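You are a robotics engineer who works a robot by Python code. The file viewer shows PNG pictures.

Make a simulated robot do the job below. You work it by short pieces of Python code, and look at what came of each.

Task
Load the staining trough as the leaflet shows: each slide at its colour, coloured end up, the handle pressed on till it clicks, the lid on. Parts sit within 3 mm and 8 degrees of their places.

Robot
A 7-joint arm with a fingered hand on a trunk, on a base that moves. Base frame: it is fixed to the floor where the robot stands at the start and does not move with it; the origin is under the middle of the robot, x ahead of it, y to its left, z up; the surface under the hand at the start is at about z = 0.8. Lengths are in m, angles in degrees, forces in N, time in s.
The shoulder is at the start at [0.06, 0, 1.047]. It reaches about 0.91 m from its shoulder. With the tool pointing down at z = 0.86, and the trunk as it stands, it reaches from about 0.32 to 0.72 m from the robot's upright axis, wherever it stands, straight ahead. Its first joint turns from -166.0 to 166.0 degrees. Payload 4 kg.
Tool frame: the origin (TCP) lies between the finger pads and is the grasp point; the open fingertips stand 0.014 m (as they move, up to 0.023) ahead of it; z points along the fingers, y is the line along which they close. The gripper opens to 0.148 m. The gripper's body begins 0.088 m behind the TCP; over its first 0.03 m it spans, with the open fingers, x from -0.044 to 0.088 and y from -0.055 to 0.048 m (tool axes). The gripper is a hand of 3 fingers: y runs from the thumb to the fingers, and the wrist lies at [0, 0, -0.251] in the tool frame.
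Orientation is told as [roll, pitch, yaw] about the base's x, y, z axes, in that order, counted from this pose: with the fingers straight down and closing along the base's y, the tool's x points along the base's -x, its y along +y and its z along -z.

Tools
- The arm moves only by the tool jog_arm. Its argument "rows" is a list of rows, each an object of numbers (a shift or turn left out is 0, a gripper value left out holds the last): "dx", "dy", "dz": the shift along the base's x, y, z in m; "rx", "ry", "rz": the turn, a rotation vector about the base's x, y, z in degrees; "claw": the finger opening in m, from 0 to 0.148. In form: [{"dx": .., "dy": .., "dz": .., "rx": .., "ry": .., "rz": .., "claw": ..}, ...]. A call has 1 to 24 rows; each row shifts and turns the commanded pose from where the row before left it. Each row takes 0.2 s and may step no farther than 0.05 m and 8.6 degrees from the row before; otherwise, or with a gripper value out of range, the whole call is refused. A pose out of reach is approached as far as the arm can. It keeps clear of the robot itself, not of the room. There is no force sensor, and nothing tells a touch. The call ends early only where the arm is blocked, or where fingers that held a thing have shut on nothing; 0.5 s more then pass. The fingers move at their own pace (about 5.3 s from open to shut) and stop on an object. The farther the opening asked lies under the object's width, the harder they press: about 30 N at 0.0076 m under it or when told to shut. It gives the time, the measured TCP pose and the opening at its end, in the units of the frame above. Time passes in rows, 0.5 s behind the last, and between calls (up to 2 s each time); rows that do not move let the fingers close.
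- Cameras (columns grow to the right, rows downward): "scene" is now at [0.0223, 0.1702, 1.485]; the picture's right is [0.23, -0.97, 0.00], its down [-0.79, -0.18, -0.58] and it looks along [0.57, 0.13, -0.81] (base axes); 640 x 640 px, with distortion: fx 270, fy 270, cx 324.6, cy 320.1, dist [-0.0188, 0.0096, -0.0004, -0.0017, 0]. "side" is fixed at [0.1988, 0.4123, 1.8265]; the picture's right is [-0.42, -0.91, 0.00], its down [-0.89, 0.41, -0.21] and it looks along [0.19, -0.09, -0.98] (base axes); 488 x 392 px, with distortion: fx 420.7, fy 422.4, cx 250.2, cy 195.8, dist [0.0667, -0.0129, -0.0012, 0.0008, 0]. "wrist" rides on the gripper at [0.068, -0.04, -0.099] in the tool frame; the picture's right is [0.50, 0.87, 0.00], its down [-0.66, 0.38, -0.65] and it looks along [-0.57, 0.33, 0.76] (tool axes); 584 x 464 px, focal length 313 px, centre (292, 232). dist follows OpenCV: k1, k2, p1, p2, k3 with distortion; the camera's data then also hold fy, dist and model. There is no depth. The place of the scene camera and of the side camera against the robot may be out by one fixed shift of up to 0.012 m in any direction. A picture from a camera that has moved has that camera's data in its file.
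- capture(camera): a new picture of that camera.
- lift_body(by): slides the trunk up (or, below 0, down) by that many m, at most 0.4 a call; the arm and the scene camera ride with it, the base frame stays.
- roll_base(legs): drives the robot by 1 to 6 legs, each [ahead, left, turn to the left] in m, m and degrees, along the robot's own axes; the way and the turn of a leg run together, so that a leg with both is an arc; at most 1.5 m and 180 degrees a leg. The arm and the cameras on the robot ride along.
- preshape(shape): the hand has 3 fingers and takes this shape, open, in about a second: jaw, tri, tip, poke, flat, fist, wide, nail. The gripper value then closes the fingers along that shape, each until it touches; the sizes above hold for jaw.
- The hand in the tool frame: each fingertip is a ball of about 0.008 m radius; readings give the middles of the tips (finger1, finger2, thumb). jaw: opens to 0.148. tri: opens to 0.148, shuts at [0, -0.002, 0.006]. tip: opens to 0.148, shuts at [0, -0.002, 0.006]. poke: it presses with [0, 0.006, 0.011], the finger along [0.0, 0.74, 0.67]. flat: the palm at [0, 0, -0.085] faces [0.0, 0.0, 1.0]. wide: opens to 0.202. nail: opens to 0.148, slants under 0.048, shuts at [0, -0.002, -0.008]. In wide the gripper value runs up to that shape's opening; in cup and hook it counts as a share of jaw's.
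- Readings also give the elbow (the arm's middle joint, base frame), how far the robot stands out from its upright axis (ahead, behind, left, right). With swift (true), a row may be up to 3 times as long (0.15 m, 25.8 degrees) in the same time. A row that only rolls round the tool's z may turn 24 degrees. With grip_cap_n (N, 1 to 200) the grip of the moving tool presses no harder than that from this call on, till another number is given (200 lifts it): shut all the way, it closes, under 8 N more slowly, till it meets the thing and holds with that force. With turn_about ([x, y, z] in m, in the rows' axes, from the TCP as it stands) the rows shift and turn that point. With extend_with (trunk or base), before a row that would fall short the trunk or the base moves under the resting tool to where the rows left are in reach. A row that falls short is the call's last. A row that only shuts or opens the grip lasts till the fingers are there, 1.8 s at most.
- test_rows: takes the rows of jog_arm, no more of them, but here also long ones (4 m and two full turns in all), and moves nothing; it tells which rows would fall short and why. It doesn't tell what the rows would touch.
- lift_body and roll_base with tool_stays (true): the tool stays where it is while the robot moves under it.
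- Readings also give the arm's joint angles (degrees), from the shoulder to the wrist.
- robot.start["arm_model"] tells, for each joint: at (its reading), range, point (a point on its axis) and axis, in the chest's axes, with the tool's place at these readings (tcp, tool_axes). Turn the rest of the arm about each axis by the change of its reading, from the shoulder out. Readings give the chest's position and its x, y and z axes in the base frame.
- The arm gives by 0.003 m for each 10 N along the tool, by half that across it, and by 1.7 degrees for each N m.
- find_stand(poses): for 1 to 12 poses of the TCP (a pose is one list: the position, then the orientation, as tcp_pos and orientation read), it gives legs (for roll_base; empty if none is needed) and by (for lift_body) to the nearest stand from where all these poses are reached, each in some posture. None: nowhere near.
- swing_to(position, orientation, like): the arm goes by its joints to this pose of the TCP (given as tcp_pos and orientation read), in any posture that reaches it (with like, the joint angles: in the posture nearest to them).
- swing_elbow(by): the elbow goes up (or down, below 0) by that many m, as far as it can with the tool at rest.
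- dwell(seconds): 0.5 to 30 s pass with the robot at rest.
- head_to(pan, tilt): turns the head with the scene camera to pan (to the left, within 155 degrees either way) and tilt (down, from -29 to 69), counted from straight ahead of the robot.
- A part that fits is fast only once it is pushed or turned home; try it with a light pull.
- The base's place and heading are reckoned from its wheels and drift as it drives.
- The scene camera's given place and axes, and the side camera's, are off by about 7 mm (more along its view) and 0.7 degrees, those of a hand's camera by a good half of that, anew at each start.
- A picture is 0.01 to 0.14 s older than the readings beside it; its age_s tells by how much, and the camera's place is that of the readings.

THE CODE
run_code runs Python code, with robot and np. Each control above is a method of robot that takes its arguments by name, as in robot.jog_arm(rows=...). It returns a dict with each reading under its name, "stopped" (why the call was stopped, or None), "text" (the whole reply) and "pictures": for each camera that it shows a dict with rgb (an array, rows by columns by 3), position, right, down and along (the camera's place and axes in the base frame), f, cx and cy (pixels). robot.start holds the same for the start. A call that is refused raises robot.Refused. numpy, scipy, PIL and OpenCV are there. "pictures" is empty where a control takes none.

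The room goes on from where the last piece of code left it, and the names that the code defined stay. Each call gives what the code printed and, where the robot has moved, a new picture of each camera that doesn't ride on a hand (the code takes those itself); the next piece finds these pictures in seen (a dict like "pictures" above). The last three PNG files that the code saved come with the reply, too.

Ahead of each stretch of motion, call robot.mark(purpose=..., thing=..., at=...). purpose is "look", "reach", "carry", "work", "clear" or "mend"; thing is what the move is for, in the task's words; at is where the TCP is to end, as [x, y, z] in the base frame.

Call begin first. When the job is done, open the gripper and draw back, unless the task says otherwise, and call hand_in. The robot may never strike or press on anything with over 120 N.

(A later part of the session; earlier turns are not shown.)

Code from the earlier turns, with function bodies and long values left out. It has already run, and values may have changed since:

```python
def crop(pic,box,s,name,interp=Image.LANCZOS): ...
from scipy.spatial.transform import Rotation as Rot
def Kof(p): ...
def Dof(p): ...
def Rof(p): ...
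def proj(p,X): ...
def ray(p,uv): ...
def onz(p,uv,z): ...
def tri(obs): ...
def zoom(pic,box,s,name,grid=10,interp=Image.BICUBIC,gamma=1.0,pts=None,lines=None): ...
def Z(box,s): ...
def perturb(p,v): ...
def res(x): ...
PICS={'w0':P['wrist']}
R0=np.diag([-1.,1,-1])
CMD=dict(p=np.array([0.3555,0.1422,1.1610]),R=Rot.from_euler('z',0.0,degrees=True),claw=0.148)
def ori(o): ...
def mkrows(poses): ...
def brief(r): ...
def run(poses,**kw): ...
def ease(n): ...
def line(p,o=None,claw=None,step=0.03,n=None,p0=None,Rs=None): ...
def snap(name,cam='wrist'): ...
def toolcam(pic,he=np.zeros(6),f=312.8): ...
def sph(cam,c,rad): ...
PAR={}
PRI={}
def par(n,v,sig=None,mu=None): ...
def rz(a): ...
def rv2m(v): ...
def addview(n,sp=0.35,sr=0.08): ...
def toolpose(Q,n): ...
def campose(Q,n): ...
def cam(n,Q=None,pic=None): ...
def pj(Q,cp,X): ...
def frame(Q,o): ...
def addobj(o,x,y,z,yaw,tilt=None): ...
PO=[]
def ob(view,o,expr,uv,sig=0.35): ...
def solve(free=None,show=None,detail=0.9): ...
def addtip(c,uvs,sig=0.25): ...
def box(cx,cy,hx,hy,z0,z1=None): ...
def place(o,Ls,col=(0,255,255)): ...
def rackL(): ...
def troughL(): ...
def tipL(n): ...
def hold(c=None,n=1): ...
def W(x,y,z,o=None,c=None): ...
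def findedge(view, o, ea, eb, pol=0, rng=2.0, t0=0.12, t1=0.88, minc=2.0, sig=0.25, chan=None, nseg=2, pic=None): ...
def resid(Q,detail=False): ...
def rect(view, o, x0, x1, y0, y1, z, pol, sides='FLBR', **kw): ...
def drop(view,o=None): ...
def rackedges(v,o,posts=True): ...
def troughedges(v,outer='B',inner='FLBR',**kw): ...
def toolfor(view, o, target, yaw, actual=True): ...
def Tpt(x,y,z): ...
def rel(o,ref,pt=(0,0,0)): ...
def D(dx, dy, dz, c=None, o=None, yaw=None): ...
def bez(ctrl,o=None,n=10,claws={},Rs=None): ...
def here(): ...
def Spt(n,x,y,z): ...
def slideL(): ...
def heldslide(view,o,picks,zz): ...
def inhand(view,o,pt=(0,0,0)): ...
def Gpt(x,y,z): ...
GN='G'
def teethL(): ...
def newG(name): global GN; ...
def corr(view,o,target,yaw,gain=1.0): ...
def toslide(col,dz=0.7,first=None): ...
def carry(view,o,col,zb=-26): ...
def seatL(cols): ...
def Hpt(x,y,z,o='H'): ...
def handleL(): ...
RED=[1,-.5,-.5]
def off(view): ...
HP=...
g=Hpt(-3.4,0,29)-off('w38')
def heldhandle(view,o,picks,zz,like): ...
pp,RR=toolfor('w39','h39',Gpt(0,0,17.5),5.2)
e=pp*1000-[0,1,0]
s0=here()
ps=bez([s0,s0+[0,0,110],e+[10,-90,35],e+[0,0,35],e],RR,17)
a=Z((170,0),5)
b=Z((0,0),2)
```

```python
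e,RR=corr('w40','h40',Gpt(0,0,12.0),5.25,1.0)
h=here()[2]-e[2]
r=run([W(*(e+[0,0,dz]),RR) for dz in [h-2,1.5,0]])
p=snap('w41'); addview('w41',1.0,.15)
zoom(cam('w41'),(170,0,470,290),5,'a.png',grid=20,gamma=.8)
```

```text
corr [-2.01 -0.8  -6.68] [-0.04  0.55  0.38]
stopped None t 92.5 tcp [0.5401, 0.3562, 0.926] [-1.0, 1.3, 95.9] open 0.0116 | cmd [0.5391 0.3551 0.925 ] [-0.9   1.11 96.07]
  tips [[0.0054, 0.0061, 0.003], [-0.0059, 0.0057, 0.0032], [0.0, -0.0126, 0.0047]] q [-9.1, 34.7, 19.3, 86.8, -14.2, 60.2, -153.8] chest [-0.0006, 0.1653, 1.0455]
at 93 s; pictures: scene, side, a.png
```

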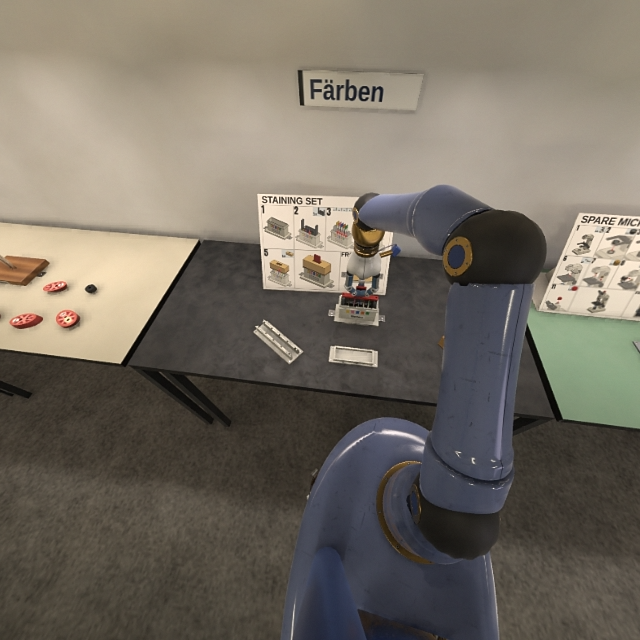

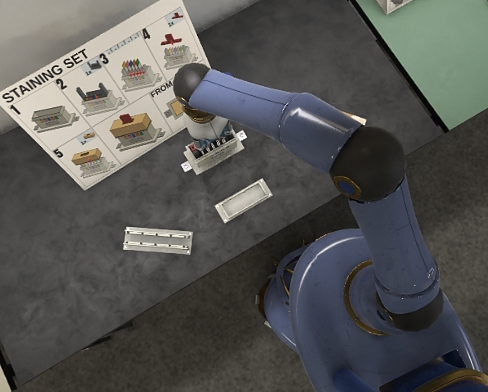

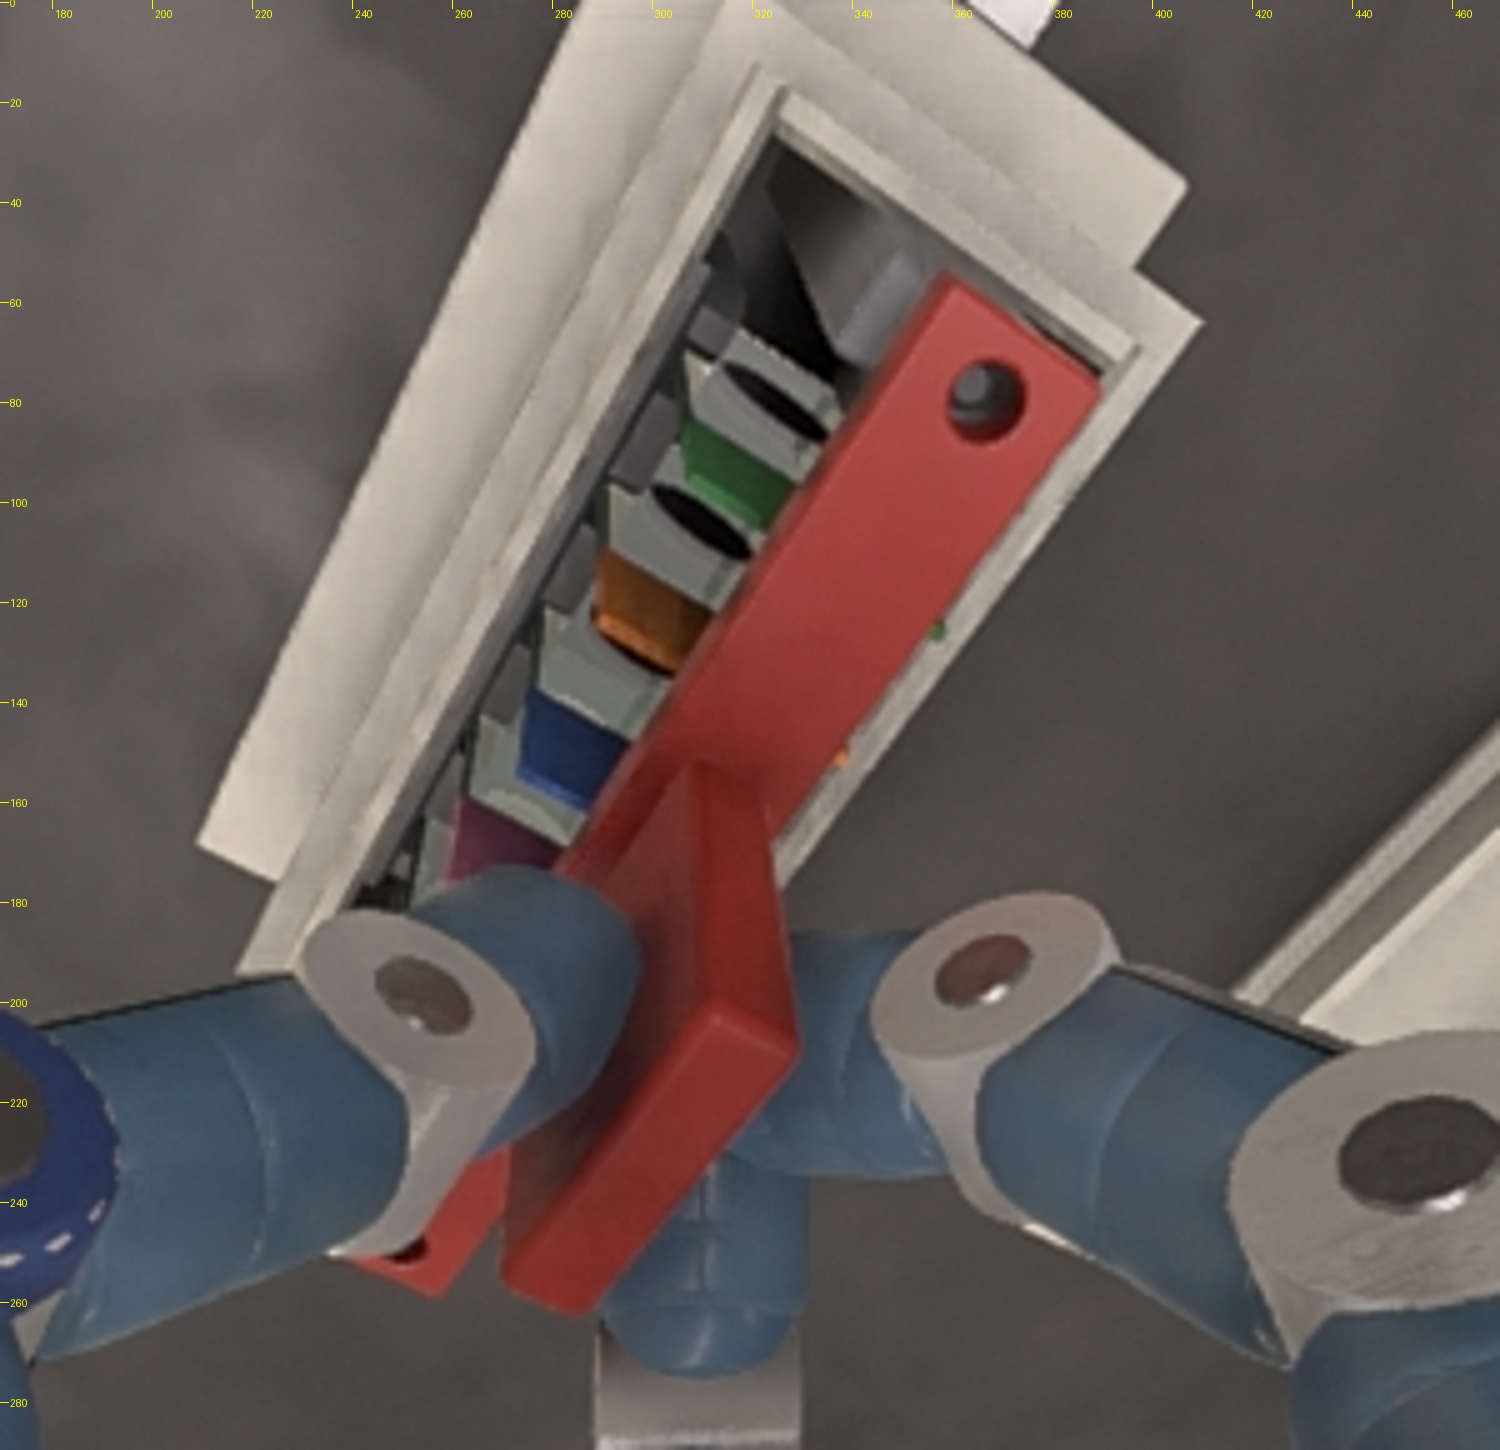

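```python
a=Z((170,0),5)
for ex,q in [('-Tbw,-Tbl,Tbz',(1191,185)),('Tbw,Tbl,Tbz',(194,844)),('-Tfw,-Tfl,Tfz',(1205,321))]: ob('w41','T',ex,a(*q),.4)
for ex,q in [('Rpw,-Rpo,0',(892,250)),('Rpw,-Rpi,0',(833,350)),('0,-(Rpo+Rpi)/2,Pz',(972,384))]: ob('w41',GN,ex,a(*q),.6)
heldhandle('w41','h41',[(987,400),(404,1247),(1104,389),(943,265),None,(441,1299),(693,757),(763,796),(714,1003),(804,1050),(497,1280),(584,1319)],a,None)
solve(['w41','h41'],detail=1.4,show=['zz'])
def tedges(v): print(findedge(v,'T','Tbw,-50,Tbz','Tbw,Tbl,Tbz',pol=1,nseg=3),findedge(v,'T','-Tfw,10,Tfz','-Tfw,-Tfl,Tfz',pol=1,nseg=3),findedge(v,'T','-Tbw,-Tbl,Tbz','-12,-Tbl,Tbz',pol=1))
tedges('w41');findedge('w41','h41','-Hw,-Hl,0','-Hw,-18,0',chan=RED)
solve(['w41','h41',GN],detail=1.4)
for y in(-48,48): print(rel('h41',GN,(0,y,-5)))
```

```text
cost 330.1 n 1704

3 3 2
cost 330.8 n 1714
G6_x=543.63±0.16; G6_y=357.18±0.12; G6_z=887.78±0.10; G6_yaw=5.28±0.14; w41_0=1.49±0.22; w41_1=0.59±0.17; w41_2=0.04±0.31; w41_3=-0.09±0.08; w41_4=-0.06±0.11; w41_5=0.00±0.08; h41_x=543.49±0.21; h41_y=356.85±0.15; h41_z=899.04±0.36; h41_yaw=5.29±0.14; h41_rx=-0.14±0.18; h41_ry=-0.03±0.22
(array([ -0.15, -48.33,   6.38]), array([-0.14, -0.03,  0.01]))
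(array([-0.17, 47.67,  6.14]), array([-0.14, -0.03,  0.01]))
at 93 s; pictures: none, as the robot has not moved
```

```python
robot.mark(purpose='work',thing='handle',at=list(CMD['p']-[0,0,.012]))
zA=here()[2]
r=run([D(.1,.3,-2.5),D(.1,.3,-5),D(.1,.3,-7.5),D(.1,.3,-10),D(.1,.3,-12)])
p=snap('w42'); PICS['w42']['cmd']=None; addview('w42',1.0,.2); PICS['w42']['cmd']=dict(CMD)
zoom(cam('w42'),(170,0,470,290),5,'a.png',grid=20,gamma=.8)
```

```text
stopped None t 93.9 tcp [0.5383, 0.3582, 0.9199] [-1.3, 1.1, 95.8] open 0.0119 | cmd [0.5391 0.3554 0.913 ] [-0.9   1.11 96.07]
  tips [[0.0054, 0.0061, 0.003], [-0.0046, 0.0064, 0.0029], [0.0004, -0.011, 0.0046]] q [-9.2, 35.2, 19.2, 87.3, -14.5, 59.1, -153.5] chest [-0.0005, 0.1661, 1.0468]
at 94 s; pictures: scene, side, a.png
```

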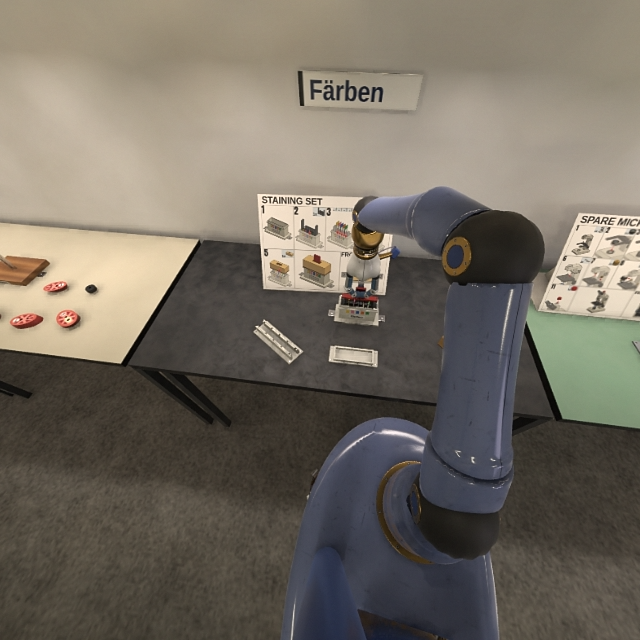

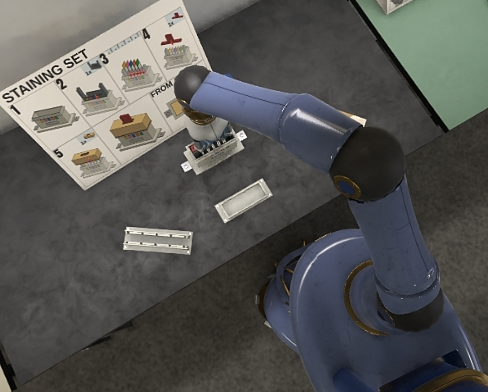

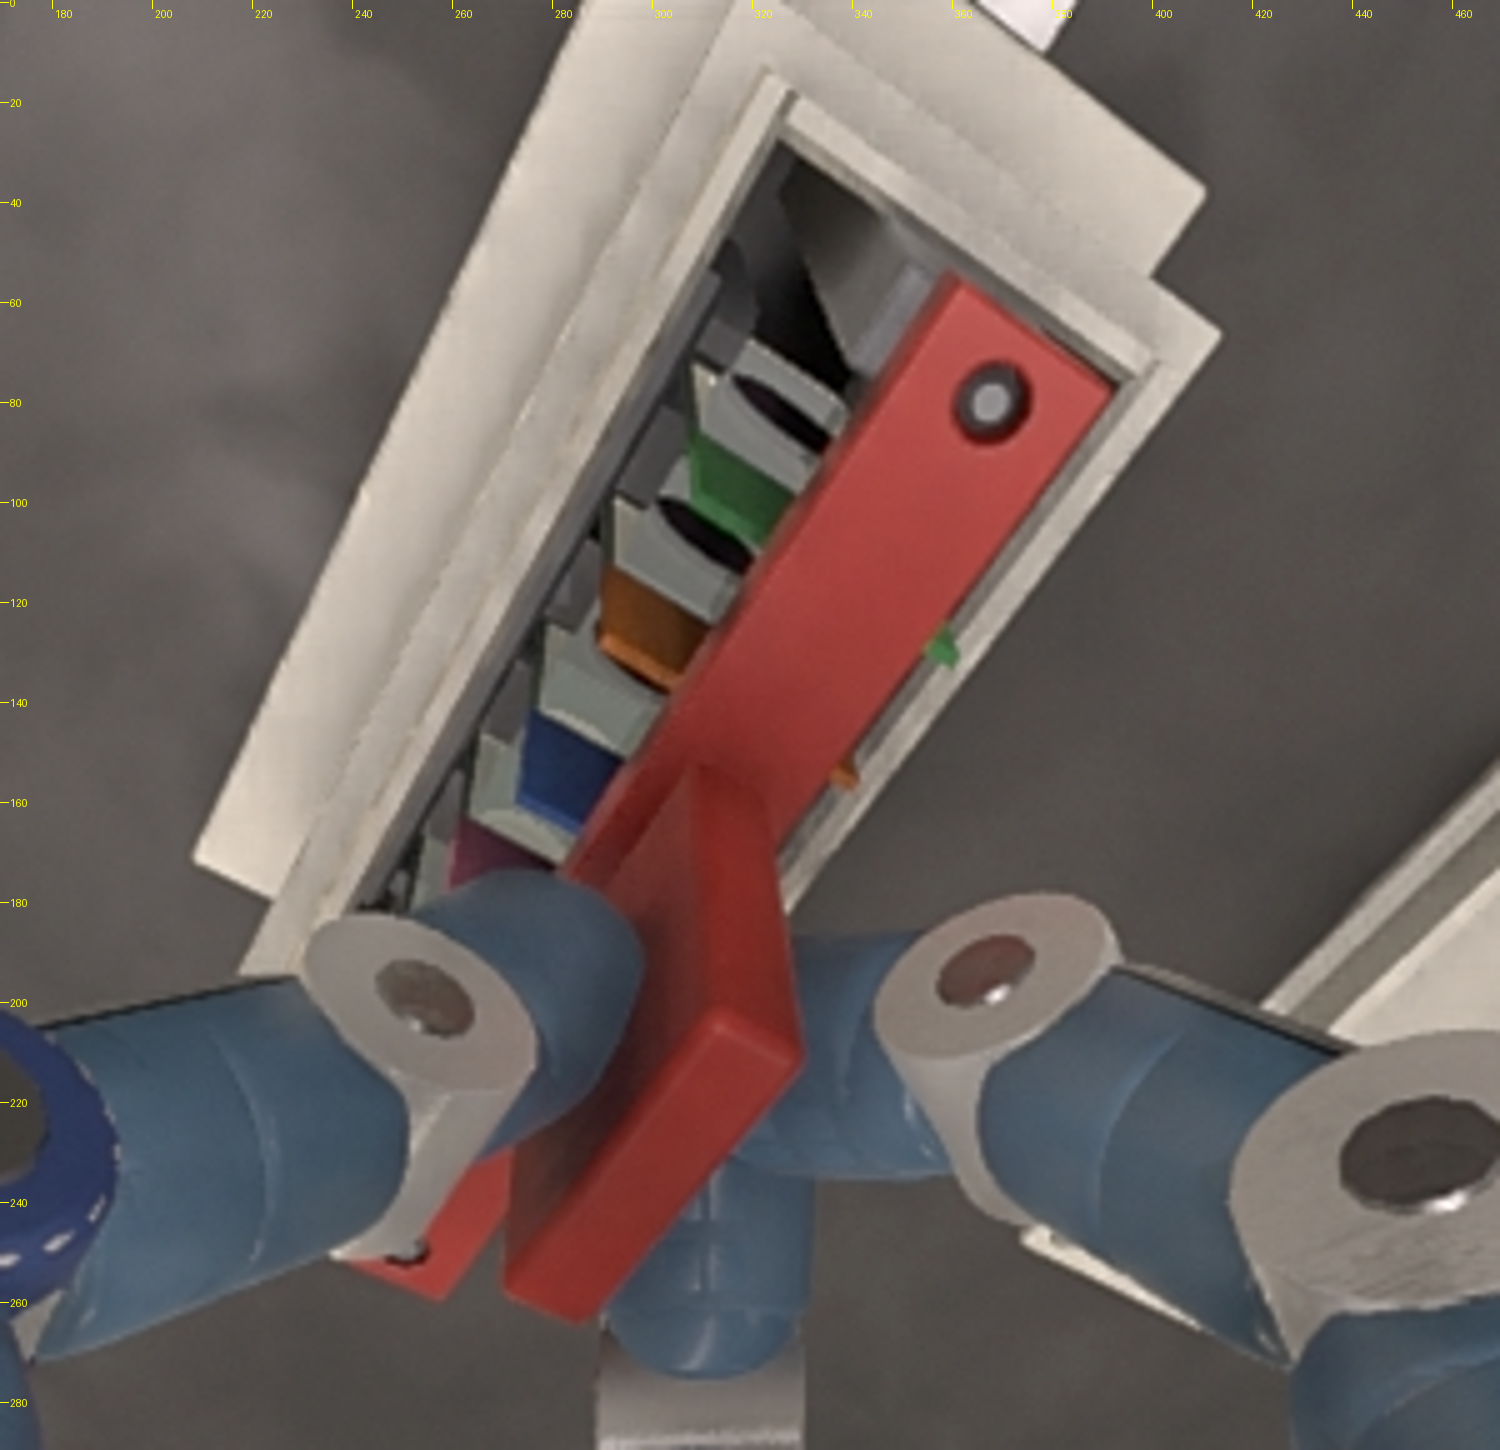

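```python
a=Z((170,0),5); newG('G7')
for ex,q in [('-Tbw,-Tbl,Tbz',(1210,191)),('Tbw,Tbl,Tbz',(191,859)),('-Tfw,-Tfl,Tfz',(1223,335))]: ob('w42','T',ex,a(*q),.4)
for ex,q in [('Rpw,-Rpo,0',(908,263)),('Rpw,-Rpi,0',(848,366)),('0,-(Rpo+Rpi)/2,Pz',(991,402))]: ob('w42',GN,ex,a(*q),.5)
heldhandle('w42','h42',[(992,403),(407,1251),(1116,388),(949,268),None,(445,1303),(697,760),(768,799),(719,1008),(808,1056),(500,1287),(587,1325)],a,None)
solve(['w42','h42'],detail=1.4,show=['zz'])
tedges('w42');findedge('w42','h42','-Hw,-Hl,0','-Hw,-18,0',chan=RED)
solve(['w42','h42',GN],detail=1.4)
for y in(-48,48): print(rel('h42',GN,(0,y,0)))
print(off('w42'))
zoom(cam('w42'),(330,40,400,105),14,'a.png',grid=10,gamma=.8,pts=np.array([Hpt(0,-48,z,'h42') for z in(0,1.5)]))
zoom(cam('w42'),(232,228,276,266),22,'b.png',grid=10,gamma=.8,pts=np.array([Hpt(0,48,z,'h42') for z in(0,1.5)]))
zoom(cam('w38'),(330,35,390,100),14,'c.png',grid=10,gamma=.7,lines=place('H',[np.array([[2.7*np.cos(t),-48+2.7*np.sin(t),z] for t in np.linspace(0,6.3,30)]) for z in(0,-6)]+box(0,0,7,53,-6)))
```

```text
cost 342.8 n 1764

3 3 2
cost 340.9 n 1774
w42_0=1.89±0.29; w42_1=-0.98±0.24; w42_2=0.08±0.34; w42_3=0.04±0.12; w42_4=0.01±0.14; w42_5=0.03±0.09; G7_x=543.20±0.29; G7_y=356.85±0.22; G7_z=887.78±0.10; G7_yaw=5.35±0.28; h42_x=543.09±0.25; h42_y=356.65±0.21; h42_z=894.31±0.38; h42_yaw=5.32±0.15; h42_rx=-0.05±0.20; h42_ry=-0.12±0.24
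(array([ -0.16, -48.19,   6.57]), array([-0.05, -0.12, -0.02]))
(array([-0.11, 47.81,  6.49]), array([-0.05, -0.12, -0.02]))
[1.54803627 0.9939614  6.79040659]
at 94 s; pictures: a.png, b.png, c.png
```

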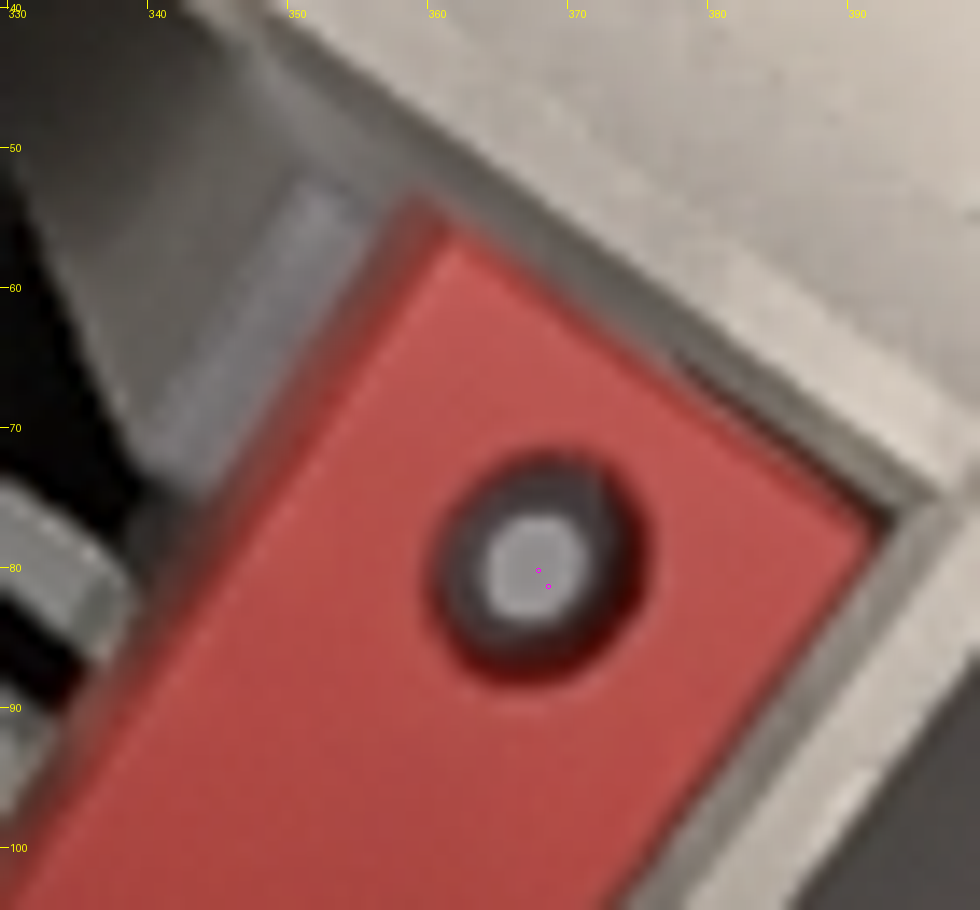

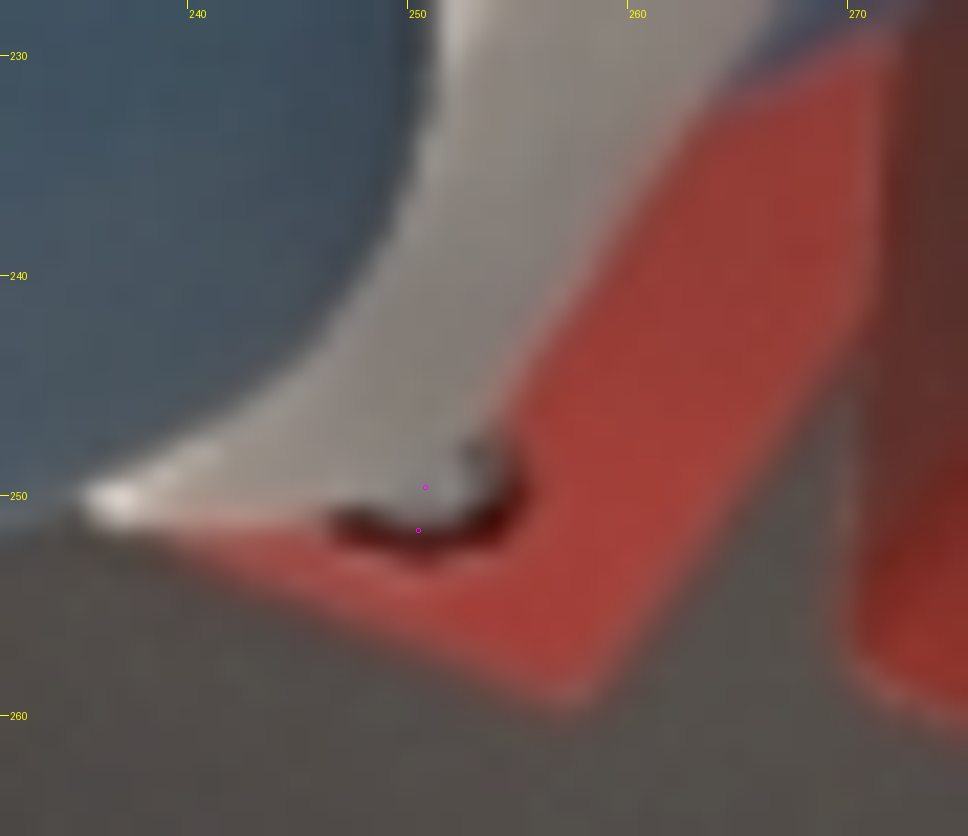

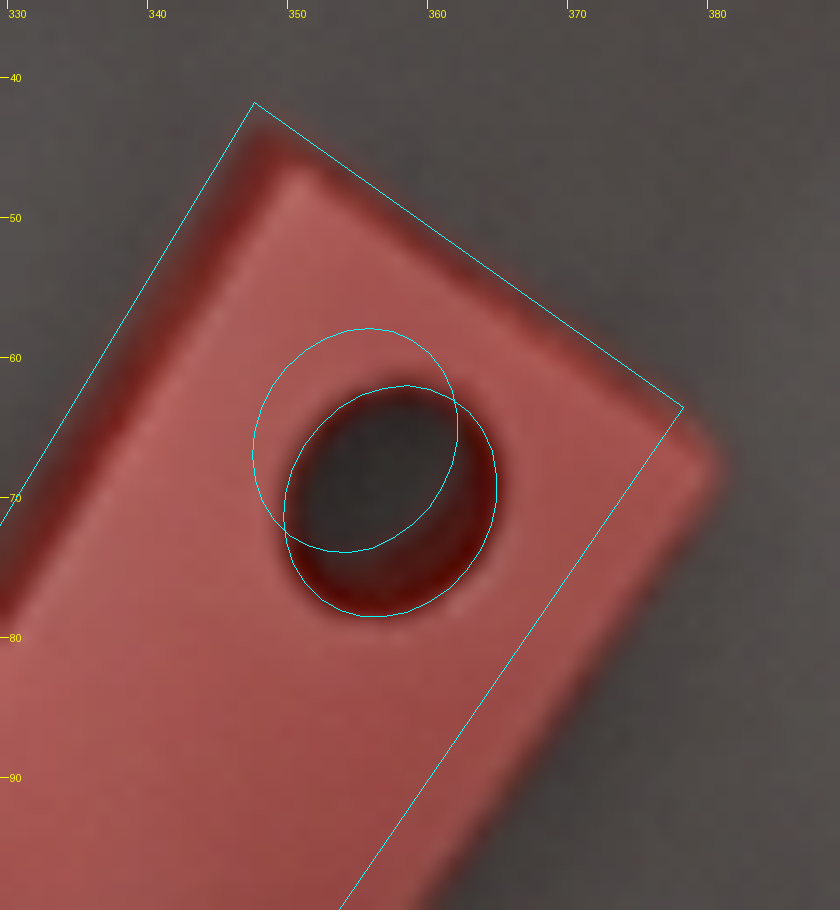

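```python
r=run([D(0,0,-2),D(0,0,-3.7),D(0,0,-5)],grip_cap_n=40)
p=snap('w43'); PICS['w43']['cmd']=None; addview('w43',1.0,.2); PICS['w43']['cmd']=dict(CMD)
zoom(cam('w43'),(170,0,470,290),5,'a.png',grid=20,gamma=.8)
zoom(cam('w43'),(330,40,400,105),10,'b.png',grid=10,gamma=.8)
zoom(cam('w43'),(232,228,276,266),16,'c.png',grid=10,gamma=.8)
```

```text
stopped None t 94.8 tcp [0.5405, 0.3569, 0.9198] [-1.4, 1.1, 95.8] open 0.0124 | cmd [0.5391 0.3554 0.908 ] [-0.9   1.11 96.07]
  tips [[0.0036, 0.0075, 0.0025], [-0.0046, 0.0064, 0.0029], [0.0004, -0.011, 0.0046]] q [-9.2, 35.2, 19.2, 87.4, -14.6, 58.8, -153.4] chest [-0.001, 0.1658, 1.0468]
at 95 s; pictures: scene, side, a.png, b.png, c.png
```

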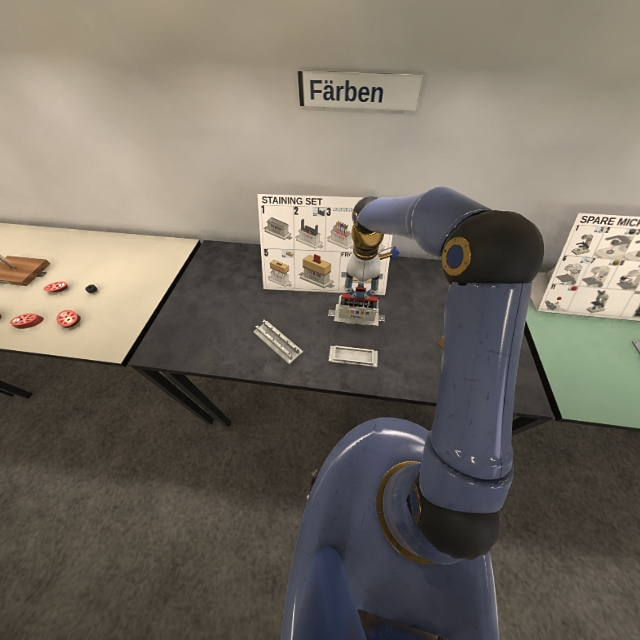

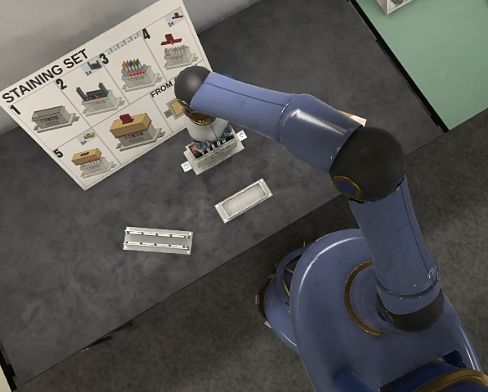

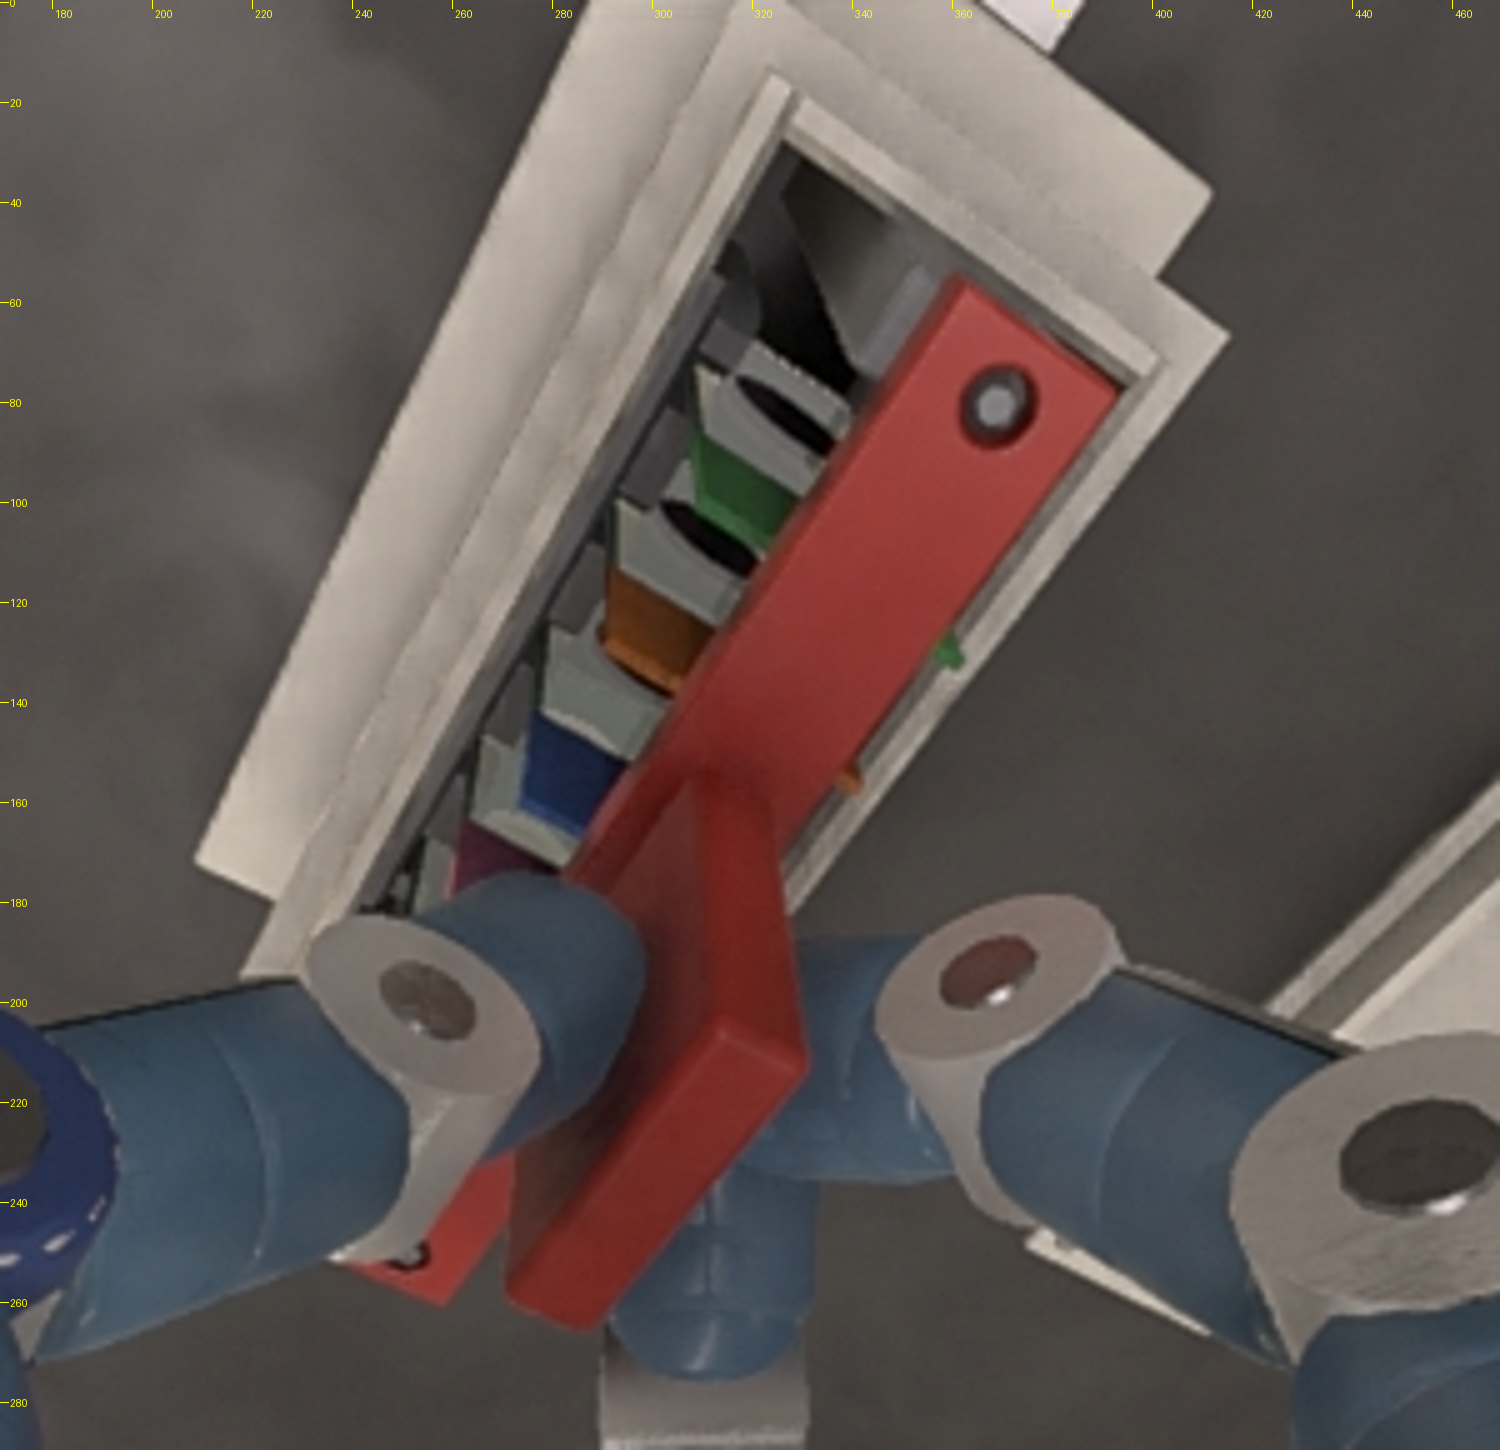

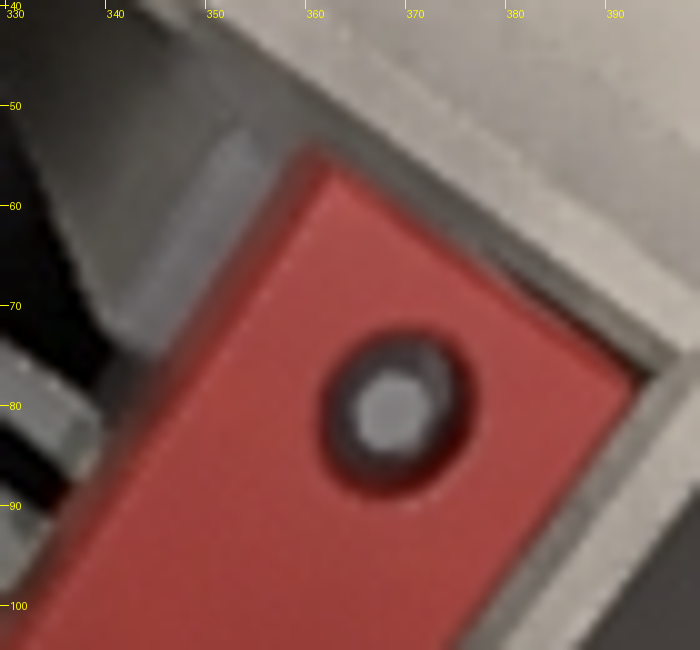

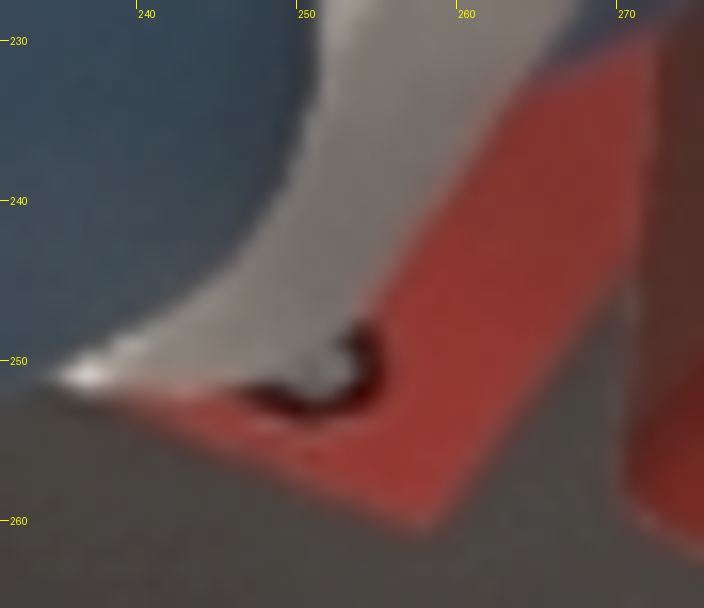

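```python
robot.mark(purpose='work',thing='handle',at=[0.5391,0.3554,0.925])
r=run([D(0,0,5),D(0,0,10),D(0,0,13),D(0,0,15.5),D(0,0,17)])
p=snap('w44'); addview('w44',1.0,.2)
zoom(cam('w44'),(170,0,470,290),5,'a.png',grid=20,gamma=.8)
```

```text
stopped None t 96.3 tcp [0.5401, 0.3558, 0.9246] [-0.9, 1.2, 95.9] open 0.0118 | cmd [0.5391 0.3554 0.925 ] [-0.9   1.11 96.07]
  tips [[0.0036, 0.0075, 0.0025], [-0.0046, 0.0064, 0.0029], [0.0004, -0.011, 0.0046]] q [-8.9, 34.7, 19.5, 86.8, -14.3, 60.2, -153.7] chest [-0.0009, 0.1659, 1.0463]
at 96 s; pictures: scene, side, a.png
```

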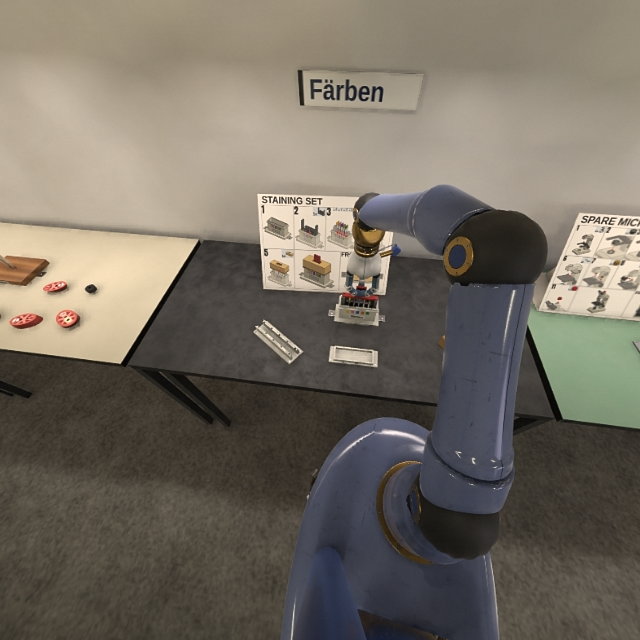

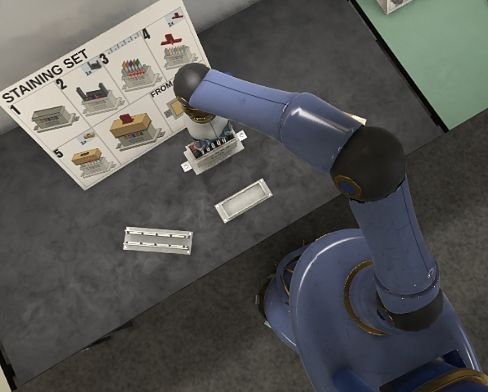

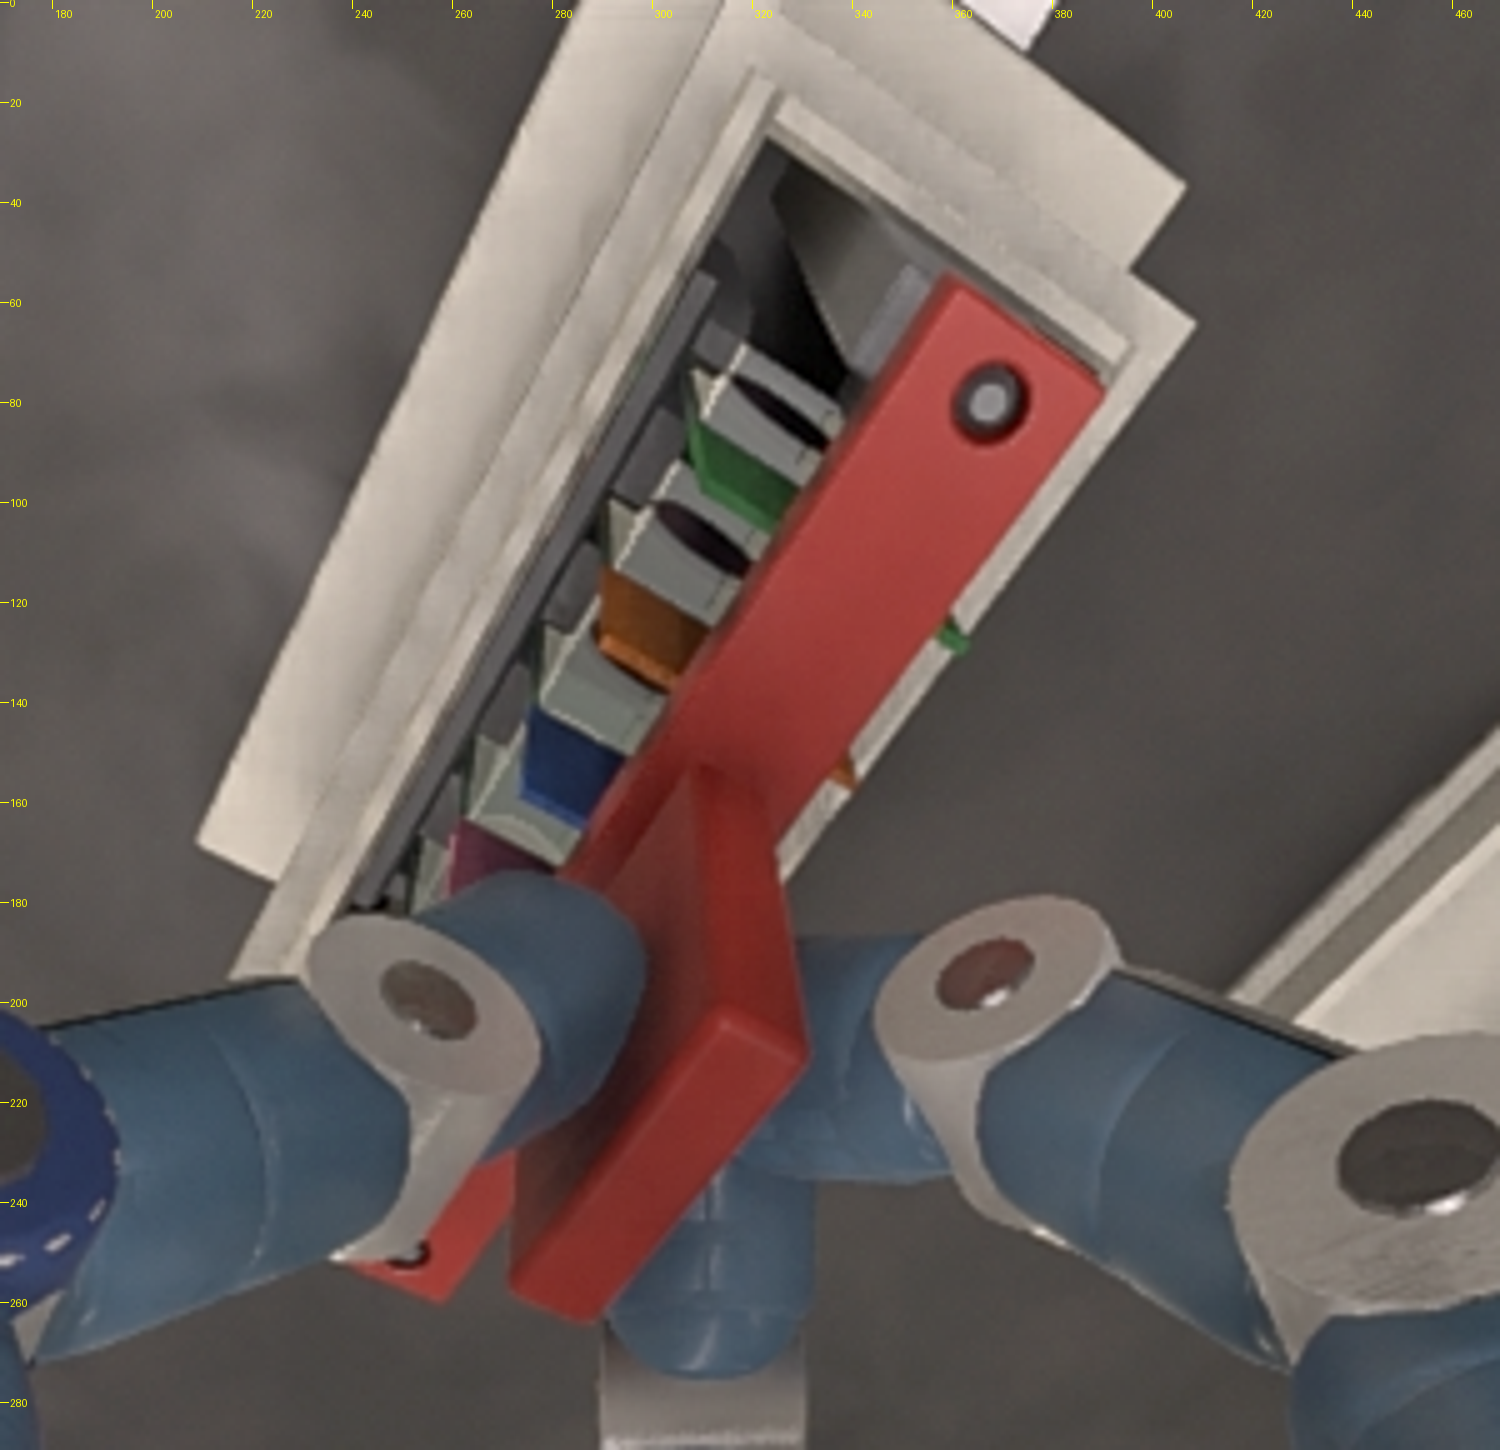

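```python
a=Z((170,0),5)
for ex,q in [('-Tbw,-Tbl,Tbz',(1188,185)),('Tbw,Tbl,Tbz',(194,844)),('-Tfw,-Tfl,Tfz',(1199,323))]: ob('w44','T',ex,a(*q),.4)
heldhandle('w44','h44',[(990,402),(407,1253),(1109,391),(946,268),None,(444,1304),(698,760),(770,800),(724,1008),(813,1056),(505,1287),(592,1326)],a,None)
solve(['w44','h44'],detail=1.4,show=['zz']); tedges('w44'); solve(['w44','h44'],detail=1.4)
d,rot=rel('h44','T'); print(d,rot,rel('h44','T',(0,0,-87)))
dz=25.4-d[2]-0.4; dx,dy=np.clip(-d[:2],-.8,.8); print(dx,dy,dz)
robot.mark(purpose='carry',thing='rack',at=list(D(dx,dy,dz)[0]))
r=run([D(dx,dy,dz*.4),D(dx,dy,dz*.8),D(dx,dy,dz)])
robot.mark(purpose='clear',thing='handle',at=list(CMD['p']+[0,0,.03]))
q=D(-1.5,0,0)
r=run([D(0,0,0,0.032),D(-.5,0,0),q])
p=snap('w45'); addview('w45',1.0,.2)
zoom(cam('w45'),(170,0,470,290),5,'a.png',grid=20,gamma=.8)
```

```text
cost 346.8 n 1820

3 3 2
cost 347.6 n 1828
w44_0=1.54±0.31; w44_1=0.24±0.25; w44_2=0.67±0.36; w44_3=-0.03±0.12; w44_4=-0.10±0.15; w44_5=-0.07±0.09; h44_x=543.01±0.27; h44_y=356.28±0.22; h44_z=899.87±0.41; h44_yaw=5.35±0.15; h44_rx=0.19±0.20; h44_ry=-0.35±0.26
[-0.88 -1.39 31.03] [ 0.19 -0.35 -0.29] (array([ -0.35,  -1.11, -55.97]), array([ 0.19, -0.35, -0.29]))
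0.8 0.8 -6.030000000000003
stopped None t 97.1 tcp [0.5401, 0.3577, 0.92] [-0.9, 1.2, 95.9] open 0.0118 | cmd [0.5398 0.3562 0.919 ] [-0.9   1.11 96.07]
  tips [[0.0036, 0.0075, 0.0025], [-0.0046, 0.0064, 0.0029], [0.0004, -0.011, 0.0046]] q [-9.1, 35.4, 19.4, 86.8, -14.6, 59.6, -153.5] chest [-0.001, 0.1658, 1.0464]
stopped None t 99.2 tcp [0.5383, 0.3573, 0.9202] [-0.9, 1.2, 95.9] open 0.0315 | cmd [0.5383 0.3561 0.919 ] [-0.9   1.11 96.07]
  tips [[0.0198, 0.0118, 0.0055], [-0.0199, 0.0121, 0.0063], [0.0001, -0.0247, 0.0061]] q [-9.1, 35.0, 19.5, 87.4, -14.5, 59.4, -153.4] chest [-0.001, 0.1658, 1.0463]
at 99 s; pictures: scene, side, a.png
```

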